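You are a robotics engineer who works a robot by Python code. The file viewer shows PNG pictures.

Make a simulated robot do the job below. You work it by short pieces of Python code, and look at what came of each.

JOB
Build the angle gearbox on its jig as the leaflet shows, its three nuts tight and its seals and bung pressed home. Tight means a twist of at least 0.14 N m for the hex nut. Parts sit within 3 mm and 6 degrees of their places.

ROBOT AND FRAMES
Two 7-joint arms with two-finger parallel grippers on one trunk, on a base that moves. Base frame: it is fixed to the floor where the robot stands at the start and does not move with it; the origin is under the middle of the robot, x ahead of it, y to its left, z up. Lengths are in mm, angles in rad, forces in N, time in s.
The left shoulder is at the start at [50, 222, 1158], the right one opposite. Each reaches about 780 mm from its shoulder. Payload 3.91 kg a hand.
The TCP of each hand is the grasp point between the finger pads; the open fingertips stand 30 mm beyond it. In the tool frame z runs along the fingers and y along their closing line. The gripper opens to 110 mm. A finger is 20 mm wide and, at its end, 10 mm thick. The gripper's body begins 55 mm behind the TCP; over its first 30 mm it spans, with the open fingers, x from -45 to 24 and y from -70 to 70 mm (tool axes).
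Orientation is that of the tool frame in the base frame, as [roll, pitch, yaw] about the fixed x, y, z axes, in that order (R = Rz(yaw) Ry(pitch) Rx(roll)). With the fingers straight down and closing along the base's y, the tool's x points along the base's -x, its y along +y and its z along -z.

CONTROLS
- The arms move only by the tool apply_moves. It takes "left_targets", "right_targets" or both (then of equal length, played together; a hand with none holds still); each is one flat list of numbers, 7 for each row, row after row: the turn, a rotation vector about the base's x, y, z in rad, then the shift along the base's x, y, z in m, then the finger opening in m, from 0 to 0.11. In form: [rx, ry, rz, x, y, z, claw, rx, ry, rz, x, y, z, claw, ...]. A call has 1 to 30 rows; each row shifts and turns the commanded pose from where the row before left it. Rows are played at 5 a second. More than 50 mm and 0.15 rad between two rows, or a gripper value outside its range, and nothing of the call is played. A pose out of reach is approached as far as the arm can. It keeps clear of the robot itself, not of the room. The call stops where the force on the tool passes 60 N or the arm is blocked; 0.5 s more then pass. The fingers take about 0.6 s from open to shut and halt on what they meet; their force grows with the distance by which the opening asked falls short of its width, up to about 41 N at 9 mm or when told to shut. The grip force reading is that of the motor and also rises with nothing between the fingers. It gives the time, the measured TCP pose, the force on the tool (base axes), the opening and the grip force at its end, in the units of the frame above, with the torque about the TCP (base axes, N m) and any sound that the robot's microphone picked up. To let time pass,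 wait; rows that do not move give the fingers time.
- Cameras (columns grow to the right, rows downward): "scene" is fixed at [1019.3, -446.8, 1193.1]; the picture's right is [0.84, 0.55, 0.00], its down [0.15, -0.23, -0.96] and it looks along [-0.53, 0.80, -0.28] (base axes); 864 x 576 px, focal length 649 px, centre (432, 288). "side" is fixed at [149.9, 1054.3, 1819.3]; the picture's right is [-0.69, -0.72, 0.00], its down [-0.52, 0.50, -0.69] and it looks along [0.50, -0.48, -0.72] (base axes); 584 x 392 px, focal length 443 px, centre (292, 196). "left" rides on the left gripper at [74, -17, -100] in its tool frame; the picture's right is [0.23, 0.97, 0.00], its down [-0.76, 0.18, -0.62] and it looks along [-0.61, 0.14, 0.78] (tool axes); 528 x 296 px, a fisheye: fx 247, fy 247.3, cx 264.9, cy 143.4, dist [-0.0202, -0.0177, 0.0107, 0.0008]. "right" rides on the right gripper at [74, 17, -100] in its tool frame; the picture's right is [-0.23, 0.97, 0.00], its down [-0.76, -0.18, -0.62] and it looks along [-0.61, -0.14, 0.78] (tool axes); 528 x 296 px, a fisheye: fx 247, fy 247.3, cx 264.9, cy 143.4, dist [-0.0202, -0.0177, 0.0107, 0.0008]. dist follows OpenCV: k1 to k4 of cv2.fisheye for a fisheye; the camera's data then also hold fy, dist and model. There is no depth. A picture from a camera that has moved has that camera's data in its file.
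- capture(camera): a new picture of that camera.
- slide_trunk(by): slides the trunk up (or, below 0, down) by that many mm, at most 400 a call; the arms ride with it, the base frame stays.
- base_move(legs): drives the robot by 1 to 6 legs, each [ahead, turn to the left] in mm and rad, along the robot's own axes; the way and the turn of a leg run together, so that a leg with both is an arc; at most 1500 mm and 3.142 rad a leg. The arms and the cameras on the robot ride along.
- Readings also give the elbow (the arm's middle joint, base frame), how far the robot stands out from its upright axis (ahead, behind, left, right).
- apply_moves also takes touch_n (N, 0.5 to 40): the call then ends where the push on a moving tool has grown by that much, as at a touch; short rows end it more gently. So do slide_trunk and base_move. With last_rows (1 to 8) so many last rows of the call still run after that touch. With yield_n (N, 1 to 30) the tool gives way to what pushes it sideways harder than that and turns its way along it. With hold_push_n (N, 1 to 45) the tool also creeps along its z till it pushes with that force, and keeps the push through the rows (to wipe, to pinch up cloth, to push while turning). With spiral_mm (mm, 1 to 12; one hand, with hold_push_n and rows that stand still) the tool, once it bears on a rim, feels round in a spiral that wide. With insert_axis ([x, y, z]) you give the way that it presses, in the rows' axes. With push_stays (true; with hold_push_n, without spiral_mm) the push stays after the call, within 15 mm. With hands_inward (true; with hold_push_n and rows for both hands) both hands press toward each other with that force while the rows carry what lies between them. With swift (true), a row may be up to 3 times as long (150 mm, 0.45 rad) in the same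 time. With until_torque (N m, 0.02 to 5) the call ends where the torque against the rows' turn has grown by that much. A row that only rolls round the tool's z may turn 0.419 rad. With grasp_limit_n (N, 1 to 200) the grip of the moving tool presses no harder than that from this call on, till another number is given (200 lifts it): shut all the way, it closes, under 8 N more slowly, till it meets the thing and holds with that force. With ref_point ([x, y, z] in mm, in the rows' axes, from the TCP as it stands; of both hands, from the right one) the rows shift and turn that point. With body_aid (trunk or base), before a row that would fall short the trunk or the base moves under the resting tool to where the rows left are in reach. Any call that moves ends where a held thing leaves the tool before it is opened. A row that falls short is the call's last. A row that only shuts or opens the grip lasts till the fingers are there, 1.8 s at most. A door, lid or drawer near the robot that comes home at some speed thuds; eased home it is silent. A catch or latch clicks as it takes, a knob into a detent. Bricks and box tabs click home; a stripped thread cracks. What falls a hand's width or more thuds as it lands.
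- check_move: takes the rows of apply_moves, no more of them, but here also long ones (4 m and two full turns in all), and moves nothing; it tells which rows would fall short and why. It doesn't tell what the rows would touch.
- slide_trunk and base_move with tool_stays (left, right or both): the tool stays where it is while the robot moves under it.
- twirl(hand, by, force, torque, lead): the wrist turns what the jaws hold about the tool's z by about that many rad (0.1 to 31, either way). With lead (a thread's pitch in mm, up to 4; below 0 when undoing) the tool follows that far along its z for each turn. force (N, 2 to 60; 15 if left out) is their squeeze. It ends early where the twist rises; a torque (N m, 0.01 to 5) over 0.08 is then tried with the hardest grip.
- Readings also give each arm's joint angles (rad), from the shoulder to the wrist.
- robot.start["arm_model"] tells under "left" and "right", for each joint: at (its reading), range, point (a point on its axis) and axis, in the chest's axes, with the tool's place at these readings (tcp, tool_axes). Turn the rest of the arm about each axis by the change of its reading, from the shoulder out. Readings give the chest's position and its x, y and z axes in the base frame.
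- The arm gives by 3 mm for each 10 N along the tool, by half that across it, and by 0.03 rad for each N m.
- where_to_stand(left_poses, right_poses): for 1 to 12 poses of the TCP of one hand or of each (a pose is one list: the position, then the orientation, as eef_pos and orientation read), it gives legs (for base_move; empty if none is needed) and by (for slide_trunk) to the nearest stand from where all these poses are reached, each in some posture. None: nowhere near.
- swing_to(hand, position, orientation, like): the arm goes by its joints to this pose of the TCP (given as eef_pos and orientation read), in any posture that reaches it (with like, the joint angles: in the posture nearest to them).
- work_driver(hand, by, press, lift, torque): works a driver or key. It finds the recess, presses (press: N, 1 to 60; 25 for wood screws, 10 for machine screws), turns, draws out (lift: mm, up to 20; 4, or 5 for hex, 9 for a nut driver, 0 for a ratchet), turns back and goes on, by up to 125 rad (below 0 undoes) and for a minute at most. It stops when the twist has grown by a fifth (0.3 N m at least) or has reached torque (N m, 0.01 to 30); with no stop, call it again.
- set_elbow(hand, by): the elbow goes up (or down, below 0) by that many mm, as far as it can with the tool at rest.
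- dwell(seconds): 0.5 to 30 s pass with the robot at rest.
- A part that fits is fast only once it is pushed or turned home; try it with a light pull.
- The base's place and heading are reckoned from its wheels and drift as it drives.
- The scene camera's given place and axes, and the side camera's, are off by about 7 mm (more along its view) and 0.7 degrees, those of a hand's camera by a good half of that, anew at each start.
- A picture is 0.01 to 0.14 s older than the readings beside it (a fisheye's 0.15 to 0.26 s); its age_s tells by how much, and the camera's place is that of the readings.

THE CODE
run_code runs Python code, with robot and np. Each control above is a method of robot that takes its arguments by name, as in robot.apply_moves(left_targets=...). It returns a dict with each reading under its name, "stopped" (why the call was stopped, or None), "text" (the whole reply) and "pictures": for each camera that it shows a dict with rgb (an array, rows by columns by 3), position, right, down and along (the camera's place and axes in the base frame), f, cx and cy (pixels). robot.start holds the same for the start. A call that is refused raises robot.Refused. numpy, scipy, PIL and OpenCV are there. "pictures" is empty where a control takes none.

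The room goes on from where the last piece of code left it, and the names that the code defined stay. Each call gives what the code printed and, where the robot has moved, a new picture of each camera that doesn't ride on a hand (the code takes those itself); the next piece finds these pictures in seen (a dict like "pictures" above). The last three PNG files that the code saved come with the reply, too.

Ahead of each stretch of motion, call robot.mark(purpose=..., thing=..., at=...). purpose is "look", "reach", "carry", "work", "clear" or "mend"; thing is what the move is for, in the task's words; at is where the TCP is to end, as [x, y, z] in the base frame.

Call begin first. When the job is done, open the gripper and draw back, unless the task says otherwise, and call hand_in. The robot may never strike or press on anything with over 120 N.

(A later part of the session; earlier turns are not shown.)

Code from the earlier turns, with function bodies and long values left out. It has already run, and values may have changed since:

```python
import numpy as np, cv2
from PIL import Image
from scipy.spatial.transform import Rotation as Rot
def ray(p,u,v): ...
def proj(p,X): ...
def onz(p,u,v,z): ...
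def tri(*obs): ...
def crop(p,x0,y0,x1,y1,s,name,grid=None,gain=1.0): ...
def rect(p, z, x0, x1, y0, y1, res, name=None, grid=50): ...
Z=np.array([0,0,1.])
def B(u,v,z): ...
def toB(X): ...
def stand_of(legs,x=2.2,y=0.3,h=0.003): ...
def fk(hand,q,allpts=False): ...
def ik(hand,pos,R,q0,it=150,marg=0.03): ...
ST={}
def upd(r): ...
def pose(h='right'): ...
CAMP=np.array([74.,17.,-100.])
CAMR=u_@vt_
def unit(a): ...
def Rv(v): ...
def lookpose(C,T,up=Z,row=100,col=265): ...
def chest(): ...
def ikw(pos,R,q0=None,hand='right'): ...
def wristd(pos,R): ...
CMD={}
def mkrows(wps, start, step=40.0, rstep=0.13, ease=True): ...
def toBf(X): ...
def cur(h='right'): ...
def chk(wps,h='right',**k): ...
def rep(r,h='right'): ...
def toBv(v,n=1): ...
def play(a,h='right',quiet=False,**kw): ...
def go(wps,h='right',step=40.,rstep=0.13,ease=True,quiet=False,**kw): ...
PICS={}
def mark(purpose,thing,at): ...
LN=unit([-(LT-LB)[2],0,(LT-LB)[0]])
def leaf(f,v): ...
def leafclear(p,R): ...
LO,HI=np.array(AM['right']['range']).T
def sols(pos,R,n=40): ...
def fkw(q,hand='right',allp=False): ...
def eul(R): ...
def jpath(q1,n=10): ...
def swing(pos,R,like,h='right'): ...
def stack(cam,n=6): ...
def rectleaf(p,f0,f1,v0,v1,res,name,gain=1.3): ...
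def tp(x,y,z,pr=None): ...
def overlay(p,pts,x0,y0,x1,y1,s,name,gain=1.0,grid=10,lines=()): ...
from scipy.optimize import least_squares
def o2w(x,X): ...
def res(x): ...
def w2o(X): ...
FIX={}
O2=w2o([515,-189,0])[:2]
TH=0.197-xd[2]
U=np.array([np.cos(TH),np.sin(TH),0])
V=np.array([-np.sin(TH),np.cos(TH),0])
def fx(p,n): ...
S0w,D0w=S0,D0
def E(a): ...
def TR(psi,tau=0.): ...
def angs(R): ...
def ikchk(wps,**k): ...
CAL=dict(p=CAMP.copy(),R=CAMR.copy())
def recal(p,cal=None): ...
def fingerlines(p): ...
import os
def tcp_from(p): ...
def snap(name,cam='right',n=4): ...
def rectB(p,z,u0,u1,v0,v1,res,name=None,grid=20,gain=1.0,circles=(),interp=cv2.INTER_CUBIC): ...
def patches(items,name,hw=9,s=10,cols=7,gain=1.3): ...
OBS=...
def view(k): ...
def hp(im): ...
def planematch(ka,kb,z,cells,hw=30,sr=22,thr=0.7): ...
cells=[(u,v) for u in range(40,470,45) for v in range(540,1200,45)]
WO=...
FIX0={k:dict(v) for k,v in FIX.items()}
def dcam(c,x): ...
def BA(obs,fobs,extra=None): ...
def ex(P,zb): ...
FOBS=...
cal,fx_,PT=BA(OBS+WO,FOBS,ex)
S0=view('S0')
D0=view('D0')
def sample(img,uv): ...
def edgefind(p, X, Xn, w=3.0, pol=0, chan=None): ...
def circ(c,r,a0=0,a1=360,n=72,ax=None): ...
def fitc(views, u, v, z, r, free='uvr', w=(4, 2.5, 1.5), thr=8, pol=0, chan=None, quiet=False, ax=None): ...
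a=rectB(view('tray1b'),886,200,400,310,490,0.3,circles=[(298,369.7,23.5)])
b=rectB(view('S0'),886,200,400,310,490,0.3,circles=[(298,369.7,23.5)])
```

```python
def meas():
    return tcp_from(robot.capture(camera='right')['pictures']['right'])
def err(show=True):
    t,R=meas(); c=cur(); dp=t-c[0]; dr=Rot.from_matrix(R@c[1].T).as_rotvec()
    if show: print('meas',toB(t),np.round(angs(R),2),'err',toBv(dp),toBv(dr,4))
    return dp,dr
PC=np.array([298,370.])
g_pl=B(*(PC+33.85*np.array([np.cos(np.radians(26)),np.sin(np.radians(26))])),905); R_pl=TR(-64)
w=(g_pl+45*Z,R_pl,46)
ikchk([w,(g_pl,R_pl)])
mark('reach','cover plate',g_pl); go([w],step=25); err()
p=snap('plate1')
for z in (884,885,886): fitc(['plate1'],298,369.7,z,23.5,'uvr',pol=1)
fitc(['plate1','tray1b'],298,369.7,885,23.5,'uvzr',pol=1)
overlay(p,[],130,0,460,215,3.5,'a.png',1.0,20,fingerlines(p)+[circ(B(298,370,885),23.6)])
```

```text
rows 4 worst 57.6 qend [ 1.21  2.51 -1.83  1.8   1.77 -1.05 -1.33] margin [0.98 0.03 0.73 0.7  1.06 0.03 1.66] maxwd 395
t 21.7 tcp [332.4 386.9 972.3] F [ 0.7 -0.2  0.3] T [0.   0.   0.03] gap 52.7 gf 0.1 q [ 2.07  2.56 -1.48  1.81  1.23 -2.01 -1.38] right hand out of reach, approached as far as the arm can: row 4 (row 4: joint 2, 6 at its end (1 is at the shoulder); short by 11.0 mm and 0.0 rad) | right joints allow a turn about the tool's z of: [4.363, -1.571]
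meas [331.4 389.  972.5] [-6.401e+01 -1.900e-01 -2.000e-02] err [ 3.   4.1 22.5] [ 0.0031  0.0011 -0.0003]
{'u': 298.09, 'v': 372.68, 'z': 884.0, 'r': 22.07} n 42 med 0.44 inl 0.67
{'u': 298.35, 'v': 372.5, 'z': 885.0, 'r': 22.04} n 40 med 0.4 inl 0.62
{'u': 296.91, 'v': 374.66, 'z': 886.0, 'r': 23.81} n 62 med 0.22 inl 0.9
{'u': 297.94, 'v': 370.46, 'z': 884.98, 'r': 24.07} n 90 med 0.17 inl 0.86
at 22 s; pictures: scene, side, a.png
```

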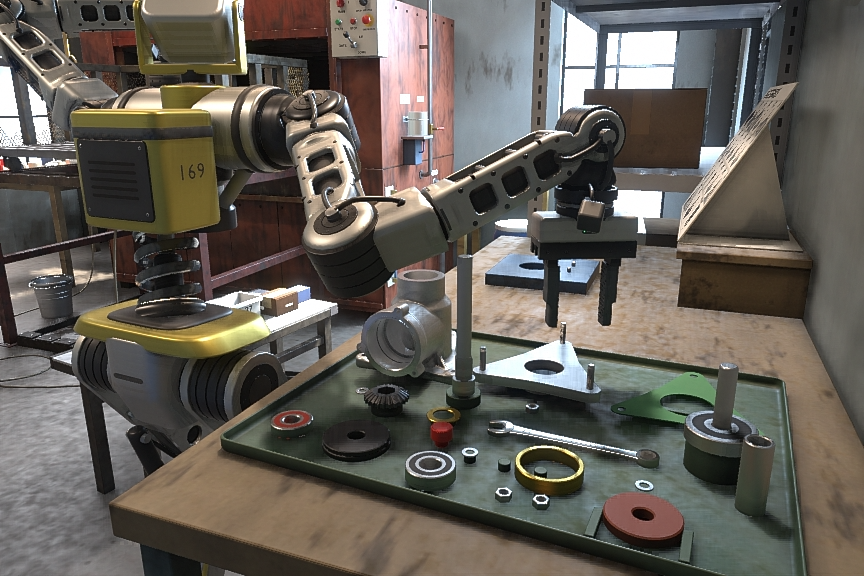

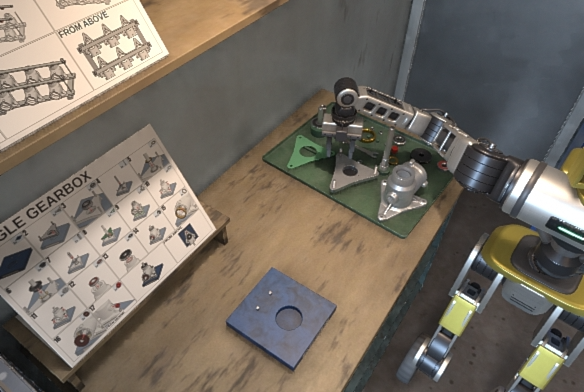

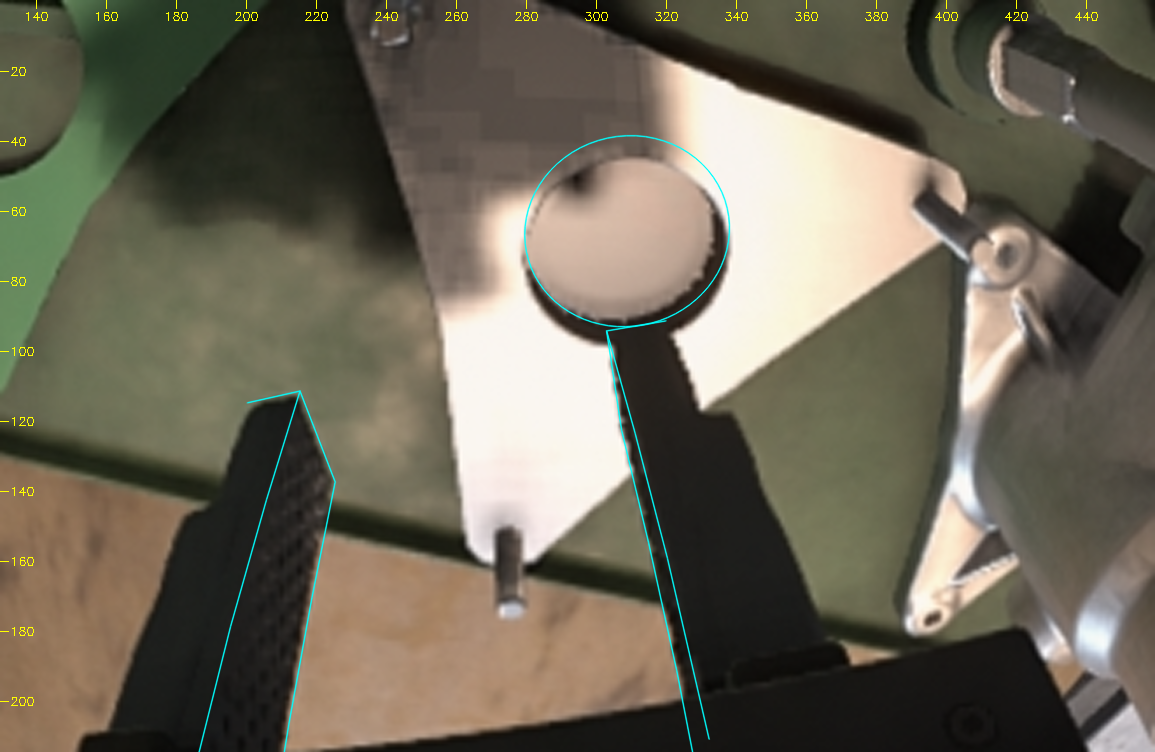

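```python
CMD.pop('right',None)
import warnings; warnings.filterwarnings('ignore')
RT0=np.diag([-1.,1,-1]); SH=np.array([50,-222.2,0]); EL=np.array([20.,0,-297.6]); FA=np.array([-20.,0,-288.0])
def wrap(a): return (a+np.pi)%(2*np.pi)-np.pi
def aik(pos,R,n=72,marg=0.0):
    c,Rc=chest(); pos=Rc.T@(pos-c); R=Rc.T@R; W=pos-190*R[:,2]-SH; d=np.linalg.norm(W)
    qs=np.linspace(0.14,2.51,400); w0s=EL+Rot.from_rotvec(qs[:,None]*np.array([0,-1,0])).apply(FA); ds=np.linalg.norm(w0s,axis=1)
    if d>ds.max() or d<ds.min(): return np.zeros((0,11))
    q4=np.interp(-d,-ds,qs); w0=EL+Rv([0,-q4,0])@FA
    a=unit(w0); b=unit(EL-a*(EL@a)); F0=np.stack([a,b,np.cross(a,b)],1)
    A=unit(W); up=unit(Z-A*(Z@A)); sd=np.cross(up,A); out=[]
    for s in np.linspace(-np.pi,np.pi,n,endpoint=False):   # swivel: 0 elbow up, + toward the left
        Bv=up*np.cos(s)+sd*np.sin(s); Rs=np.stack([A,Bv,np.cross(A,Bv)],1)@F0.T
        e=-Rot.from_matrix(Rs).as_euler('YXZ'); Rw=(Rs@Rv([0,-q4,0])).T@R@RT0.T; f=-Rot.from_matrix(Rw).as_euler('ZYZ')
        el=c+Rc@(SH+Rs@EL)
        for sh in(e,np.array([e[0]+np.pi,np.pi-e[1],e[2]+np.pi])):
            for wr in(f,np.array([f[0]+np.pi,-f[1],f[2]+np.pi])):
                q=wrap(np.r_[sh,q4,wr])
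                if (q>=LO+marg).all() and (q<=HI-marg).all(): out.append(np.r_[q,np.degrees(s),toBf(el)])
    return np.array(out).reshape(-1,11)
S=aik(*pose()); i=np.abs(S[:,:7]-ST['right_joint angles']).sum(1).argmin() if len(S) else None
print(S[i].round(2) if len(S) else 'none', toB(ST['right_elbow']))
TP=dict(plate=(g_pl,R_pl),jigplate=(B(183,850,912),TR(-151)),bear=(B(248,130,892),TR(0)),redb=(B(78,165,892),TR(0)),bseal=(B(158,158,892),TR(0)),shaft=(B(221,290,1030),TR(0)),nut=(B(330,125,892),TR(0)),tube=(B(505,190,930),TR(-25,30)),jigv=(B(168,881,920),TR(90)),jigt=(B(160,865,930),TR(65,52)),jigtop=(B(168,881,1080),TR(90)),shim=(B(205,238,885),TR(-40,52)))
for k,(p_,R_) in TP.items():
    S=aik(p_,R_,36,0.08); S=S[(S[:,5]>0)&(S[:,10]>1090)]
    print(k)
    for nm,m in(('A',S[:,2]<0),('B',S[:,2]>=0)):
        T=S[m]
        if len(T): print('  ',nm,T[:,7].round().astype(int).tolist(),T[len(T)//2,:7].round(2))
```

```text
[ 8.50000e-01  2.56000e+00 -1.68000e+00  1.81000e+00  2.12000e+00
 -9.70000e-01 -1.49000e+00 -4.50000e+01  1.13240e+02  2.75400e+02
  1.31482e+03] [ 109.8  245.1 1045.6]
plate
   A [-50, -40, -30, -20, -10, 0, 10, 20, 30, 40, 50] [ 0.16  2.3  -1.78  1.8  -0.    0.49  0.9 ]
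   B [30, 40, 50, 60, 70, 80, 90] [ 2.03  0.89  1.68  1.8   1.37  1.06 -0.01]
jigplate
   A [-100, -90, -80, -70] [ 1.64  1.21 -1.85  1.52 -1.54  1.36 -1.84]
   B [-60, -50, -40, -30, 60, 70, 80, 90, 100] [ 1.82 -0.17  2.1   1.52  1.27  1.12  2.91]
bear
   B [80, 90] [ 2.89  1.7   0.37  1.48  1.69  1.45 -1.61]
redb
   A [90] [-0.56  1.43 -2.38  2.05  1.77  1.46 -2.23]
   B [80, 90] [ 2.58  1.72  0.76  2.05  1.77  1.46 -2.23]
bseal
shaft
   A [40, 50, 60, 70] [-0.7   2.31 -2.17  2.08  1.13  1.22 -1.52]
   B [40, 50, 60, 70, 80, 90, 100] [ 2.25  0.91  1.03  2.08  1.23  1.37 -1.58]
nut
   A [-20, 90] [-0.69  1.41 -2.36  1.11  1.65  1.45 -1.3 ]
   B [70, 80, 90, 100] [ 2.45  1.74  0.78  1.11  1.65  1.45 -1.3 ]
tube
   A [-100, -90, -80, -70, -60, -50, -40, -30, -20, -10, 0, 10, 60, 70] [ 1.08  2.28 -2.21  1.01 -0.89  0.52  0.46]
   B [60, 70, 80, 90] [ 1.33  1.47  2.02  1.01  1.81  0.95 -0.68]
jigv
   A [-100, -90, -80, -70, -60] [ 1.64  1.1  -1.83  1.42 -1.51  1.38  0.24]
   B [-50, -40, -30, 40, 50, 60, 70, 80, 90, 100] [ 1.82 -0.19  2.1   1.42  1.23  1.15 -1.17]
jigt
jigtop
   A [-100, -90, -80, -70] [ 2.15  1.02 -2.07  1.36 -1.29  1.64  0.19]
   B [-80, -70, -60, -50, -40, 30, 40, 50, 60, 70, 80, 90, 100] [ 2.27 -0.1   2.27  1.36  0.71  1.27 -0.94]
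shim
at 22 s; pictures: none, as the robot has not moved
```

```python
def wheel(y,x=0,r=100): return circ(np.array([x,y,r]),r,ax=(np.array([1.,0,0]),Z))
overlay(D0w,[],470,280,584,392,6,'a.png',1.8,10,[wheel(-200),wheel(-290),circ(np.array([0,0,50.]),293)])
a=np.array(Image.open('a.png'))
crop(PICS['jig2'],440,20,528,230,4,'b.png',20,1.4); crop(PICS['jig1'],430,120,528,230,6,'c.png',20,1.4); crop(S0,60,380,200,500,5,'d.png',20,1.5)
Sn=snap('s_now','scene'); crop(Sn,60,380,200,500,5,'d.png',20,1.6)
def side(names,out):
    ims=[np.array(Image.open(n))[...,:3] for n in names]; h=max(i.shape[0] for i in ims)
    for n in names: os.remove(n)
    Image.fromarray(np.hstack([cv2.copyMakeBorder(i,0,h-i.shape[0],0,4,cv2.BORDER_CONSTANT) for i in ims])).save(out)
side(['a.png','b.png','d.png'],'e.png'); os.remove('c.png')
print('moved?',[round(float(np.abs(Sn['rgb'][y0:y1,x0:x1].astype(float)-S0['rgb'][y0:y1,x0:x1]).mean()),1) for x0,y0,x1,y1 in[(452,300,478,410),(355,300,450,380)]])
```

```text
moved? [5.7, 3.6]
at 22 s; pictures: e.png
```

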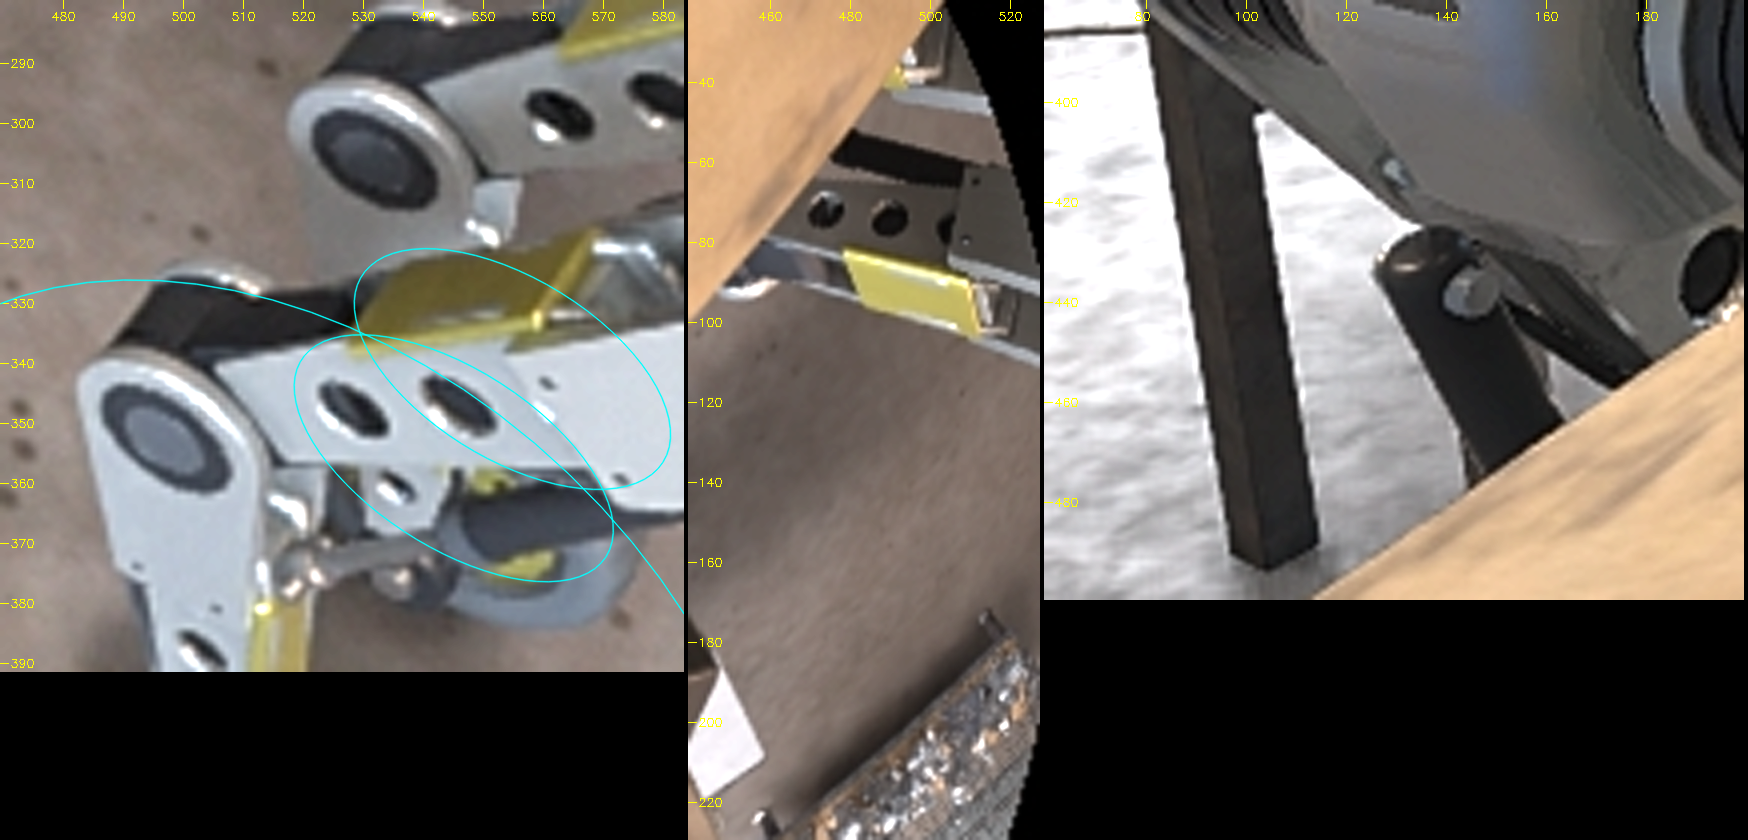

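```python
_chest=chest
def setstand(u,v,hd,dz=0):
    global chest
    chest=lambda: (B(u,v,1158+dz),Rv([0,0,TH+np.radians(hd)]))
TP2=dict(plate=(g_pl,R_pl),plateup=(g_pl+170*Z,R_pl),bear=(B(248,130,892),TR(-40)),redb=(B(78,165,892),TR(-60)),bseal=(B(158,158,892),TR(-50)),shaft=(B(221,290,1030),TR(-30)),nut=(B(360,125,892),TR(-40)),wash=(B(405,180,892),TR(-30)),tube=(B(503,192,935),TR(-25,35)),
 jigv=(B(168,881,920),TR(60)),studA=(B(258,881,930),TR(60)),studB=(B(130,947,930),TR(60)),jigt=(B(160,865,930),TR(65,52)),jigtop=(B(168,881,1110),TR(60)),shim=(B(205,238,885),TR(-40,52)),gear=(B(140,245,895),TR(-70,52)),hous=(B(130,385,990),TR(0)))
for hd,vs,dz in[(45,470,0),(35,470,0),(35,470,60),(25,470,0)]:
    h=np.radians(hd); vc=vs-(50*np.sin(h)-222*np.cos(h)); setstand(-286,vc,hd,dz); print('== hd',hd,'vc',round(vc),'dz',dz,'shoulder u',round(-286+50*np.cos(h)+222*np.sin(h)))
    o=[]
    for k,(p_,R_) in TP2.items():
        S=aik(p_,R_,36,0.08); S=S[(S[:,10]>1080)&(S[:,2]<0.3)&(S[:,7]<60)]
        o.append('%s d%d %s'%(k,wristd(p_,R_),(int(round(S[:,7].min())),int(round(S[:,7].max()))) if len(S) else None))
    print('; '.join(o))
chest=_chest
```

```text
== hd 45 vc 592 dz 0 shoulder u -94
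plate d435 (-100, 0); plateup d443 (-100, -30); bear d487 (-100, 50); redb d357 (-20, 60); bseal d407 (-70, 50); shaft d367 (-100, -50); nut d574 (-120, 10); wash d581 (-130, -50); tube d553 (-70, 20); jigv d489 (-100, -40); studA d542 (-120, -40); studB d528 (-110, -40); jigt d340 (-90, -60); jigtop d507 (-100, -40); shim d276 (-70, 30); gear d248 (-80, 20); hous d240 None
== hd 35 vc 623 dz 0 shoulder u -118
plate d458 (-100, -10); plateup d466 (-100, -30); bear d504 (-100, 40); redb d370 (-60, 50); bseal d423 (-100, 40); shaft d388 (-100, -30); nut d593 None; wash d602 None; tube d574 (-130, -50); jigv d502 (-110, -40); studA d558 (-130, -40); studB d538 (-120, -40); jigt d354 (-90, -50); jigtop d520 (-100, -30); shim d293 (-80, 20); gear d266 (-80, 10); hous d262 (-110, -40)
== hd 35 vc 623 dz 60 shoulder u -118
plate d470 (-110, 0); plateup d456 (-110, -20); bear d517 (-120, 20); redb d386 (-70, 40); bseal d437 (-110, 30); shaft d383 (-110, -20); nut d604 None; wash d612 None; tube d585 (-150, -30); jigv d512 (-120, -40); studA d565 (-150, -40); studB d546 (-140, -40); jigt d377 (-100, -50); jigtop d507 (-110, -30); shim d329 (-60, 10); gear d303 (-60, 0); hous d264 (-110, -20)
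== hd 25 vc 650 dz 0 shoulder u -147
plate d486 (-100, -20); plateup d494 (-100, -30); bear d526 (-80, 20); redb d386 (-100, 40); bseal d442 (-100, 30); shaft d414 (-100, -30); nut d617 None; wash d627 None; tube d601 None; jigv d520 (-110, -40); studA d578 (-150, -40); studB d552 (-120, -50); jigt d372 (-90, -50); jigtop d536 (-100, -30); shim d314 (-80, 10); gear d289 (-80, -10); hous d290 (-110, -40)
at 22 s; pictures: none, as the robot has not moved
```

```python
OB=dict(shaft=(221,290,9,1035),hous=(130,385,45,980),hside=(130,330,45,950),cart=(490,237,9,975),cartb=(490,237,30,912),tube=(515,188,13,927),plate=(298,370,95,915),jig=(188,881,130,891),tray=(0,0,3000,890))
def armpts(q):
    t,R,pts=fkw(q,allp=True); P=[];r=[]
    for a,b,rr in((pts[1],pts[3],55),(pts[3],pts[5],50),(pts[5],t-110*R[:,2],45)):
        for s in np.linspace(0,1,7): P.append(a+(b-a)*s); r.append(rr)
    for x,y,z,rr in[(0,0,-80,30),(0,45,-80,30),(0,-45,-80,30),(-25,0,-78,25),(77,19,-98,24),(55,10,-130,15),(0,55,15,16),(0,-55,15,16),(0,0,15,16),(0,55,-20,18),(0,-55,-20,18)]:
        P.append(t+R@np.array([x,y,z])); r.append(rr)
    return np.array([toBf(x) for x in P]),np.array(r)
def clear(q,skip=(),armonly=False):
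    P,r=armpts(q); best=(1e9,'')
    if armonly: P,r=P[:21],r[:21]
    for k,(u,v,rr,zt) in OB.items():
        if k in skip: continue
        d=np.hypot(np.maximum(np.hypot(P[:,0]-u,P[:,1]-v)-rr,0),np.maximum(P[:,2]-zt,0))-r
        best=min(best,(round(float(d.min())),k))
    m=P[:,1]>760-r
    if m.any(): best=min(best,(round(float((np.maximum((P[m]-np.array([418,0,972]))@LN,np.minimum(415-P[m,0],1e9))-r[m]).min())),'leaflet'))
    return best
def jcheck(q1,q0=None,n=15,skip=()):
    q0=np.array(ST['right_joint angles']) if q0 is None else q0
    qs=[q0+(q1-q0)*s for s in np.linspace(0,1,n)]; ps=np.array([fkw(q)[0] for q in qs]); d=unit(ps[-1]-ps[0])
    dev=np.linalg.norm(np.cross(ps-ps[0],d),axis=1).max()
    print('clear',[clear(q,skip)[0] for q in qs],min(clear(q,skip) for q in qs),'dev',round(dev),'dip',round(min(ps[0,2],ps[-1,2])-ps[:,2].min()))
    return min(clear(q,skip)[0] for q in qs)
def pick(pos,R,sw,near=None):
    S=aik(pos,R,72,0.04); S=S[(S[:,5]>0)&(S[:,2]<0.3)]
    if not len(S): return None
    c=np.abs(S[:,7]-sw)/30+(0 if near is None else 0.1*np.abs(S[:,:7]-near).sum(1))
    return S[c.argmin(),:7]
setstand(-286,573,43); qn=pick(B(328,385,1040),TR(116),-55); print(qn.round(2),clear(qn)); chest=_chest
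tn,Rn=fkw(qn); print(toB(tn),angs(Rn)); jcheck(qn)
```

```text
[ 0.1   2.12 -0.46  1.6  -1.01  1.27 -1.49] (66, 'shaft')
[ 302.6  712.6 1040.9] (np.float64(158.48), np.float64(0.0), np.float64(0.01))
clear [7, 35, 64, 90, 114, 135, 155, 168, 173, 150, 158, 154, 140, 118, 93] (7, 'shaft') dev 389 dip 0
at 22 s; pictures: none, as the robot has not moved
```

```python
q0=np.array(ST['right_joint angles']); qm=q0+(qn-q0)*0.45
print(toB(fkw(qm)[0])); jcheck(qm); jcheck(qn,qm)
mark('mend','arm posture for the cover plate',tn)
swing(*fkw(qm),qm)
if np.abs(np.array(ST['right_joint angles'])-qm).max()<0.4 and jcheck(qn)>50:
    swing(tn,Rn,qn)
```

```text
[ 501.   561.7 1357. ]
clear [7, 19, 32, 46, 59, 70, 82, 94, 106, 115, 125, 134, 144, 153, 160] (7, 'shaft') dev 127 dip 0
clear [160, 167, 171, 173, 174, 150, 156, 159, 157, 152, 143, 133, 120, 107, 93] (93, 'leaflet') dev 165 dip 0
t 24.2 tcp [ 499.4  562.5 1356.6] F [ 0.1  0.8 -0.2] T [ 0.    0.01 -0.03] gap 52.7 gf 0.1 q [ 1.16  2.37 -1.02  1.72  0.2  -0.53 -1.39] 
clear [165, 169, 172, 173, 175, 147, 153, 155, 153, 148, 141, 130, 119, 106, 93] (93, 'leaflet') dev 162 dip 0
t 27.1 tcp [ 302.6  713.7 1041. ] F [-0.1  0.2  0.7] T [-0.03 -0.03 -0.02] gap 52.7 gf 0.1 q [ 0.11  2.1  -0.45  1.6  -1.02  1.28 -1.48]
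at 27 s; pictures: scene, side
```

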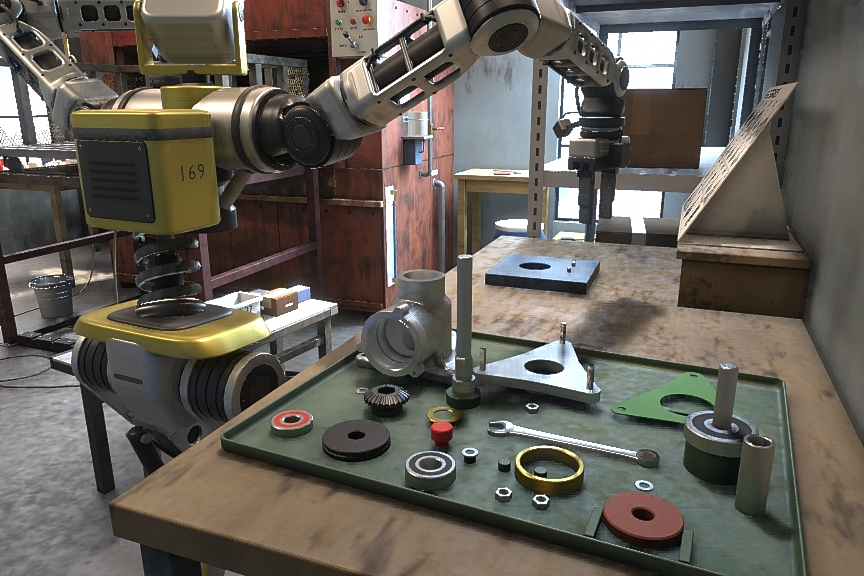

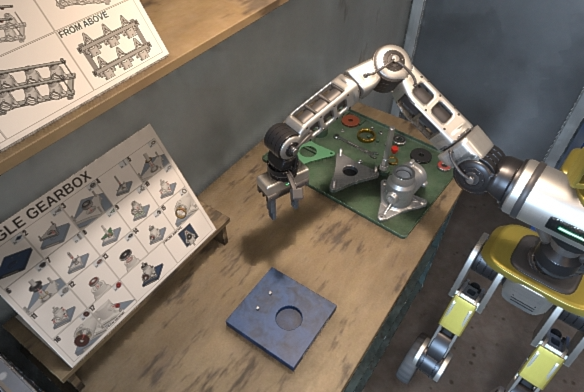

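```python
snap('mid1')
def base(): x,y,h=ST['robot x, y, heading']; return toB([x,y,0])[:2],round(np.degrees(h-TH),1)
print(base()); mark('reach','cover plate',B(328,385,1040))
r=upd(robot.base_move(legs=[[0,0.19],[136,0],[0,-0.90]])); CMD.clear(); rep(r); print(base())
p=snap('plate2'); overlay(p,[],0,0,528,215,2.5,'a.png',1.0,20,[circ(B(298,370,885),23.6)])
```

```text
(array([-276.4,  437.7]), np.float64(85.3))
t 31.5 tcp [ 334.   423.8 1040.6] F [-0.5 -0.1  0.5] T [0.   0.02 0.  ] gap 52.7 gf 0.1 q [ 0.11  2.1  -0.45  1.6  -1.02  1.28 -1.48] 
(array([-293.3,  568.7]), np.float64(47.1))
at 32 s; pictures: scene, side, a.png
```

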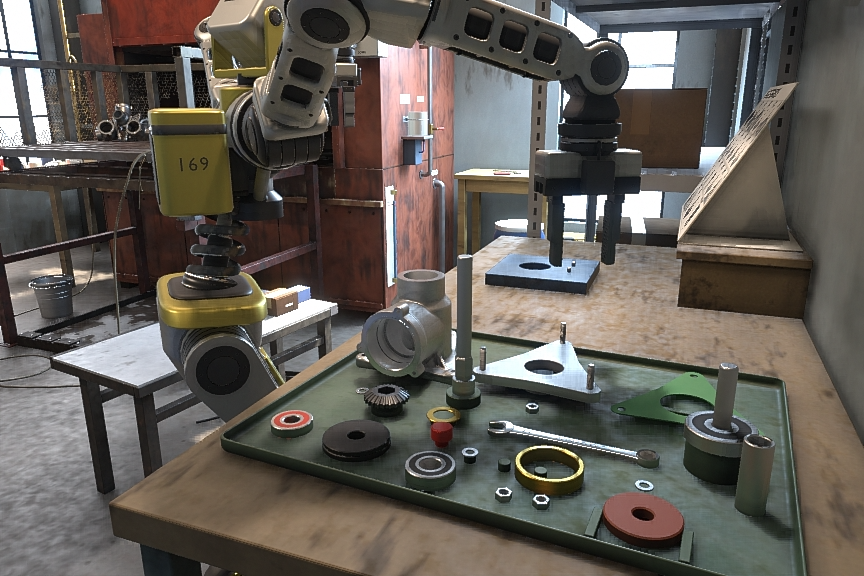

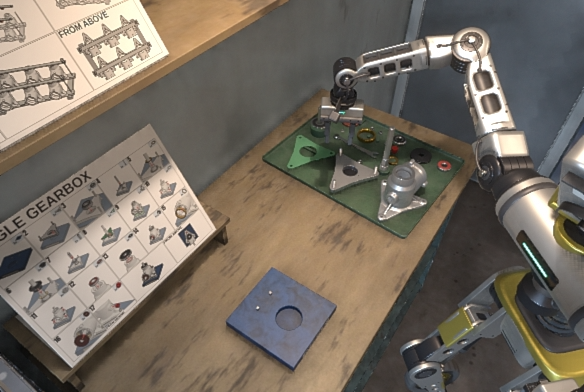

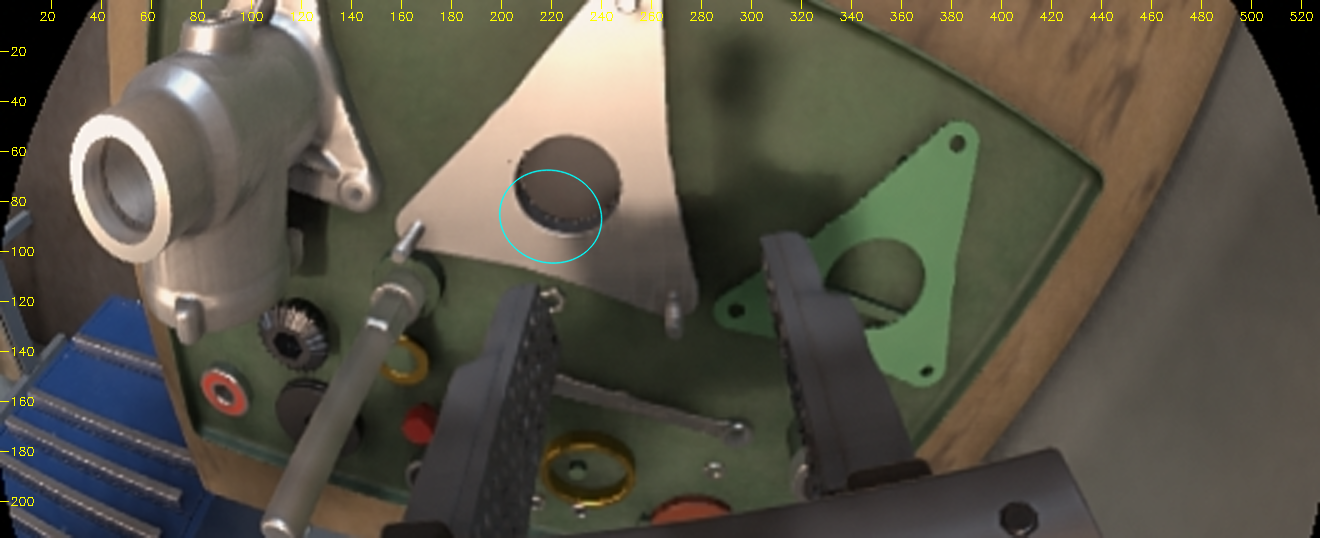

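```python
N=[('sh','plate2',110.3,211.3),('sB','plate2',160,101.3),('gA','plate2',382.5,56.5),('gB','plate2',293.7,124),('gC','plate2',369.9,147.7),('sC','plate2',269,131),('nut1','plate2',220,119.3),('wa3','plate2',285,187),('hB','plate2',140,76),('rb','plate2',89,156),('bu','plate2',166.5,170.5),
('gB','S0',620.7,407.8),('sC','S0',590.3,364),('nut1','S0',531.6,405.5),('wa3','S0',643.7,484.5),('rb','S0',291.7,418.3),('bu','S0',441.4,425.8),('gB','D0',330.8,152.4),('gC','D0',299.4,136.8),('sC','D0',340.2,148.6),('hB','tray1b',392,44),
('sA','plate1',275.5,173.5),('sB','plate1',412,72),('hB','plate1',418,72.5),('hA','plate1',395.5,176),('sC','plate1',241,8)]
patches([(a+k[:6],PICS[k],(u,v)) for a,k,u,v in N],'a.png')
```

```text
at 32 s; pictures: a.png
```

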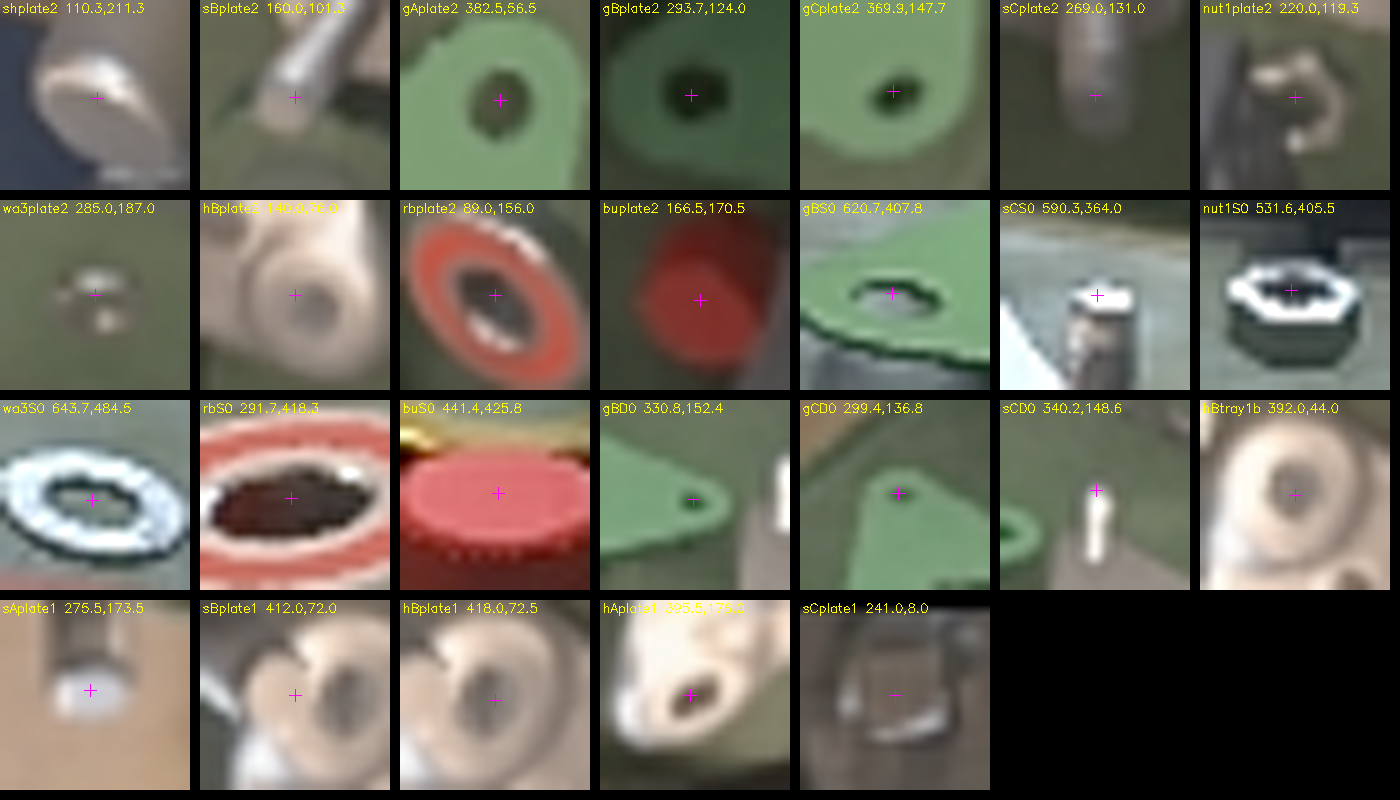

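```python
OBS+=[('sh','plate2',111.0,215.2),('sB','plate2',158.9,102.6),('gA','plate2',382.5,56.9),('gB','plate2',294.1,123.9),('gC','plate2',370.2,148.1),('sC','plate2',269.3,132.7),('wa3','plate2',285.3,187.5),('hB','plate2',141.2,77.2),('rb','plate2',88.9,156.6),('bu','plate2',165.9,171.5),
('gB','S0',621.1,408.3),('sC','S0',590.7,364.3),('wa3','S0',643.8,484.5),('rb','S0',291.7,418.8),('bu','S0',441.4,426.0),('gB','D0',330.9,152.5),('gC','D0',299.6,136.8),('sC','D0',340.4,149.0),('hB','tray1b',392,43.3)]
def shift_frame(x,C,keep=()):
    # moves everything known (old frame) into the new reckoned frame: Xnew=Rz(x2)(X-C)+C+(x0,x1)
    global O2,TH,U,V,S0,D0
    R=Rv([0,0,x[2]]); T=lambda X:R@(np.array(X,float)-C)+C+np.array([x[0],x[1],0])
    for F in(FIX,FIX0):
        for k,c in F.items(): F[k]=dict(c,position=T(c['position']),right=R@c['right'],down=R@c['down'],along=R@c['along'])
    for k,p in PICS.items():
        if 'tcp' in p and k not in keep: p['tcp']=(T(p['tcp'][0]),R@p['tcp'][1])
    for k in PT: PT[k]=T(PT[k])
    O2=T([O2[0],O2[1],0])[:2]; TH=TH+x[2]; U=np.array([np.cos(TH),np.sin(TH),0]); V=np.array([-np.sin(TH),np.cos(TH),0]); S0=view('S0'); D0=view('D0')
def fitdrift(obs):
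    C=np.r_[ST['robot x, y, heading'][:2],0]
    def res(x): return np.concatenate([proj(view(k),Rv([0,0,x[2]])@(X-C)+C+np.array([x[0],x[1],0]))[0]-[u,v] for X,k,u,v in obs])
    s=least_squares(res,[0,0,0.],x_scale=[1,1,.002],loss='soft_l1'); print('drift',s.x.round(4),res(s.x).round(1)); return s.x,C
x,C=fitdrift([(PT[n],k,u,v) for n,k,u,v in OBS if k=='plate2' and n in PT]+[(B(298,370,885.5),'plate2',226.7,72.7)])
shift_frame(x,C,keep=('plate2',)); print(base())
def ex(P,zb): return np.array([P['J1'][2]-P['J2'][2],P['J2'][2]-P['J3'][2],P['J3'][2]-P['J4'][2],P['P1'][2]-P['P2'][2],P['sA'][2]-P['sB'][2],P['sA'][2]-P['sC'][2],P['gA'][2]-P['gB'][2],P['gA'][2]-P['gC'][2]])/0.1
cal,fx_,PT=BA(OBS+WO,FOBS,ex); CAL.update(cal); FIX.update(fx_); S0=view('S0'); D0=view('D0')
print({k:toB(v).tolist() for k,v in PT.items()})
for vs,fr in((['plate2'],'uvr'),(['tray1b'],'uvr'),(['plate2','tray1b'],'uvzr')): fitc(vs,298,369.7,885.5,23.5,fr,pol=1)
def snap(name,cam='right',n=4):
    last=None
    for i in range(8):
        p=robot.capture(camera=cam)['pictures'][cam]
        if cam!='right' or (last is not None and np.linalg.norm(p['position']-last['position'])<0.05 and np.linalg.norm(p['along']-last['along'])<2e-4): break
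        last=p
    ps=[p]+[robot.capture(camera=cam)['pictures'][cam] for i in range(n-1)]
    p=dict(ps[-1]); p['rgb']=np.mean([q['rgb'] for q in ps],0).round().astype(np.uint8)
    if cam=='right': p['tcp']=tcp_from(p); p['gap']=ST['right_finger_gap']; p['q']=np.array(ST['right_joint angles'])
    PICS[name]=p
    return view(name)
```

```text
drift [-0.9542 -8.6821  0.0407] [-0.1 -2.  -0.1  0.3  0.2 -0.5  0.3  3. ]
(array([-290.7,  577.1]), np.float64(44.7))
{'D0': 0.48, 'S0': 0.89, 'jig1': 0.21, 'jig2': 0.32, 'plate2': 1.02, 'tray1b': 0.54, 'fing': 0.84, 'plane': 0.05, 'prior': 0.89, 'extra': 0.1}
cam [ 3.5919e+00  1.6753e+00  4.1453e+00 -2.0000e-03  1.0000e-04 -1.3500e-02] sd [0.484  0.4714 0.5499 0.002  0.0025 0.0027] zb 856.73 1.03
fing [ 0.1 -0.6  0.1 -0.1 -0.   1.  -0.1  1.2]
dp [[ 7.913e-01 -2.110e-02  1.186e-01  4.000e-04 -2.300e-03 -1.600e-03]
 [-4.662e-01  3.790e-02 -8.220e-02  2.400e-03 -1.900e-03  5.100e-03]
 [-1.851e-01  1.156e-01 -4.058e-01  1.500e-03 -3.000e-04  1.500e-03]
 [ 6.740e-02 -1.165e-01  3.328e-01  2.000e-03  3.300e-03 -5.000e-04]]
fix [ 1.833e+00 -1.571e+01  7.170e-01  1.000e-03  7.000e-03 -8.000e-03
 -1.900e+00 -2.452e+00  9.494e+00  3.000e-03  1.400e-02  2.000e-03]
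{'J1': [283.5, 971.2, 881.9], 'J2': [284.6, 789.5, 881.9], 'J3': [92.7, 789.9, 881.9], 'J4': [92.2, 971.7, 881.9], 'P1': [240.8, 855.9, 890.6], 'P2': [240.4, 905.6, 890.6], 'bu': [230.7, 190.8, 878.8], 'gA': [469.0, 443.6, 869.0], 'gB': [395.4, 318.4, 869.0], 'gC': [523.7, 309.9, 869.0], 'hB': [187.9, 339.9, 869.2], 'ht': [129.6, 385.3, 979.4], 'pc': [297.4, 369.8, 884.5], 'rb': [68.5, 165.6, 868.9], 'sA': [302.4, 460.3, 912.4], 'sB': [229.4, 335.0, 912.4], 'sC': [358.3, 326.7, 912.4], 'sh': [220.5, 290.1, 1034.6]}
{'u': 296.89, 'v': 372.29, 'z': 885.5, 'r': 23.86} n 72 med 0.13 inl 0.99
{'u': 298.06, 'v': 369.91, 'z': 885.5, 'r': 24.03} n 70 med 0.14 inl 0.97
{'u': 297.02, 'v': 370.63, 'z': 881.61, 'r': 24.31} n 142 med 0.21 inl 0.97
at 32 s; pictures: none, as the robot has not moved
```

```python
def predict(wps,q0=None,start=None,**k):
    a,pp=mkrows(wps,start or cur(),**k); q=np.array(ST['right_joint angles']) if q0 is None else q0; worst=0; Q=[]
    for p,R,g in pp:
        q,e,er=ikw(p,R,q); worst=max(worst,e+er*100); Q.append(q)
    Q=np.array(Q); cl=min(clear(q,armonly=True) for q in Q)
    return a,Q,worst,cl,pp
def show(wps,**k):
    a,Q,worst,cl,pp=predict(wps,**k)
    print('rows',len(a),'worst',round(worst,1),'arm clear',cl,'qend',Q[-1].round(2),'margin',np.minimum(Q-LO,HI-Q).min(0).round(2),'maxwd',round(max(wristd(p,R) for p,R,g in pp)),'elbow z',round(min(fkw(q,allp=True)[2][3][2] for q in Q))); return Q[-1],(pp[-1][0],pp[-1][1],pp[-1][2])
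class Halt(Exception): pass
def go(wps,step=40.,rstep=0.13,ease=True,quiet=False,force=False,**kw):
    a,Q,worst,cl,pp=predict(wps,step=step,rstep=rstep,ease=ease)
    if not force and (worst>2 or cl[0]<20):
        show(wps,step=step,rstep=rstep,ease=ease); raise Halt('path not safe')
    r=play(a,'right',quiet,**kw)
    if 'out of reach' in r['text'] or (r['stopped'] and not any(k in kw for k in('touch_n','until_torque','spiral_mm'))):
        CMD.pop('right',None)
        if quiet: rep(r)
        raise Halt('stopped: '+str(r['stopped']))
    return r
def rep(r,h='right'):
    p,R=pose(h)
    extra=[l for l in r['text'].split('\n') if not any(l.startswith(x) for x in('clock','left_','right_','trunk tr','robot x','stands out','chest','stops so','right joints allow'))]
    print('t',ST['clock'],'tcp',toB(p),'F',toBv(ST[h+'_wrist_force']),'T',toBv(ST[h+'_wrist_torque'],2),'gap',ST[h+'_finger_gap'],'gf',ST[h+'_grip_force'],'q',np.round(ST[h+'_joint angles'],2),' | '.join(extra))
PC=np.array([297.3,370.5]); g_pl=B(*(PC+33.85*np.array([np.cos(np.radians(26)),np.sin(np.radians(26))])),904); R_pl=TR(116)
mark('reach','cover plate',g_pl); go([(g_pl+45*Z,R_pl,46)],step=25)
p=snap('plate3'); err()
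for vs,fr in((['plate3'],'uvr'),(['plate2','plate3'],'uvzr')): fitc(vs,297,371,884.5,23.6,fr,pol=1)
overlay(p,[PT['sB'],PT['sC'],PT['gA'],PT['gB'],PT['hB']],0,0,528,215,2.5,'a.png',1.0,20,fingerlines(p)+[circ(B(297.3,370.5,884.5),23.6)])
```

```text
t 33.1 tcp [327.4 385.5 949.1] F [-0.1 -0.7 -0.4] T [0.03 0.04 0.  ] gap 46.0 gf 0.1 q [ 0.09  1.98 -0.62  1.62 -1.13  1.08 -1.46] 
meas [326.9 384.2 949.2] [ 1.1584e+02  7.0000e-02 -2.0000e-02] err [-0.8 -1.2  0.2] [ 0.0009  0.0009 -0.0028]
{'u': 296.08, 'v': 371.79, 'z': 884.5, 'r': 24.0} n 65 med 0.16 inl 0.94
{'u': 296.47, 'v': 372.94, 'z': 886.71, 'r': 23.68} n 138 med 0.27 inl 0.9
at 33 s; pictures: scene, side, a.png
```

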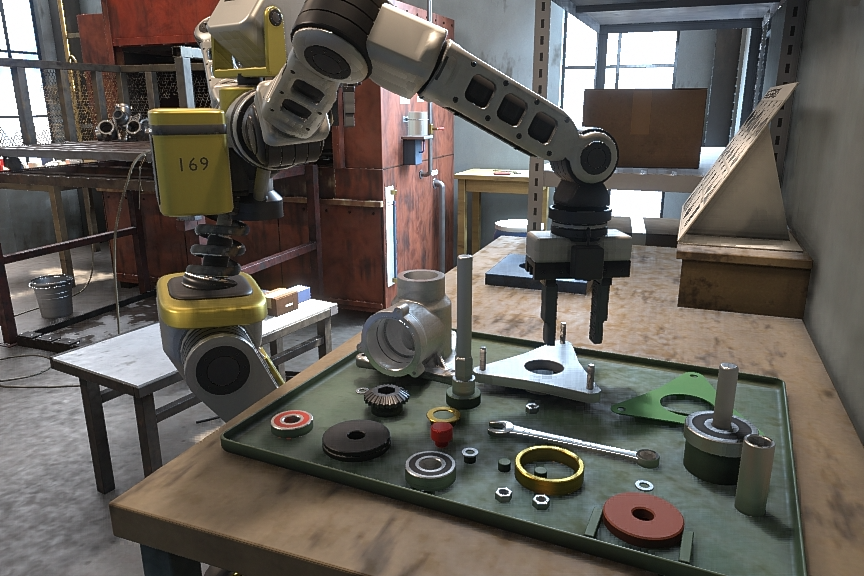

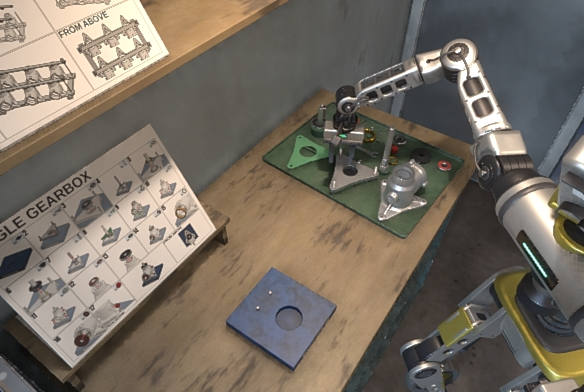

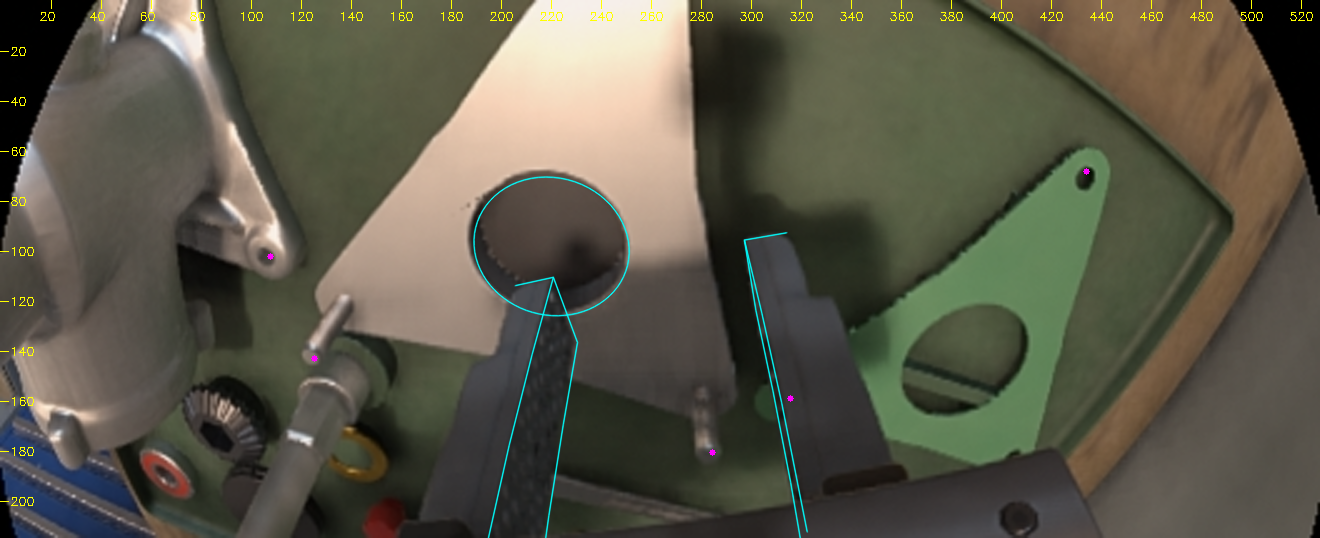

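```python
def grip(g,n=1,quiet=False,**kw): return play([[0,0,0,0,0,0,g/1000]]*n,'right',quiet,**kw)
def e2(a): a=np.radians(a); return np.array([np.cos(a),np.sin(a)])
PC=np.array([296.2,372.3]); g_pl=B(*(PC+33.85*e2(26)),904.5)
go([(g_pl+toBf(B(0.8,1.0,0))@np.array([U,V,Z]),R_pl,46)],step=20)
p=snap('plate4'); err(); fitc([('plate4',130,260)],296.2,372.3,885.5,23.7,'uv',pol=1)
grip(0); p=snap('plate5'); err()
overlay(p,[],0,0,528,215,2.5,'a.png',1.0,20,fingerlines(p)+[circ(B(*PC,885.5),23.7)])
```

```text
t 34.0 tcp [327.6 389.7 903.2] F [-0.5 -0.2  4.1] T [-0.05  0.1  -0.02] gap 46.0 gf 0.3 q [ 0.01  1.88 -0.58  1.6  -1.23  1.02 -1.41] 
meas [326.5 388.8 905.4] [ 1.1573e+02  0.0000e+00 -2.0000e-02] err [-1.   0.6  0.9] [-0.0002  0.0004 -0.0046]
{'u': 296.71, 'v': 373.96, 'z': 885.5, 'r': 23.7} n 57 med 0.23 inl 0.93
t 34.9 tcp [327.6 389.5 903.3] F [-1.2 -0.3  4.7] T [-0.02  0.11  0.  ] gap 24.1 gf 41.1 q [ 0.01  1.88 -0.58  1.6  -1.23  1.02 -1.41] 
meas [326.4 388.5 905.5] [ 1.1584e+02 -7.0000e-02 -9.0000e-02] err [-1.   0.3  1. ] [-0.0017  0.0008 -0.0028]
at 35 s; pictures: scene, side, a.png
```

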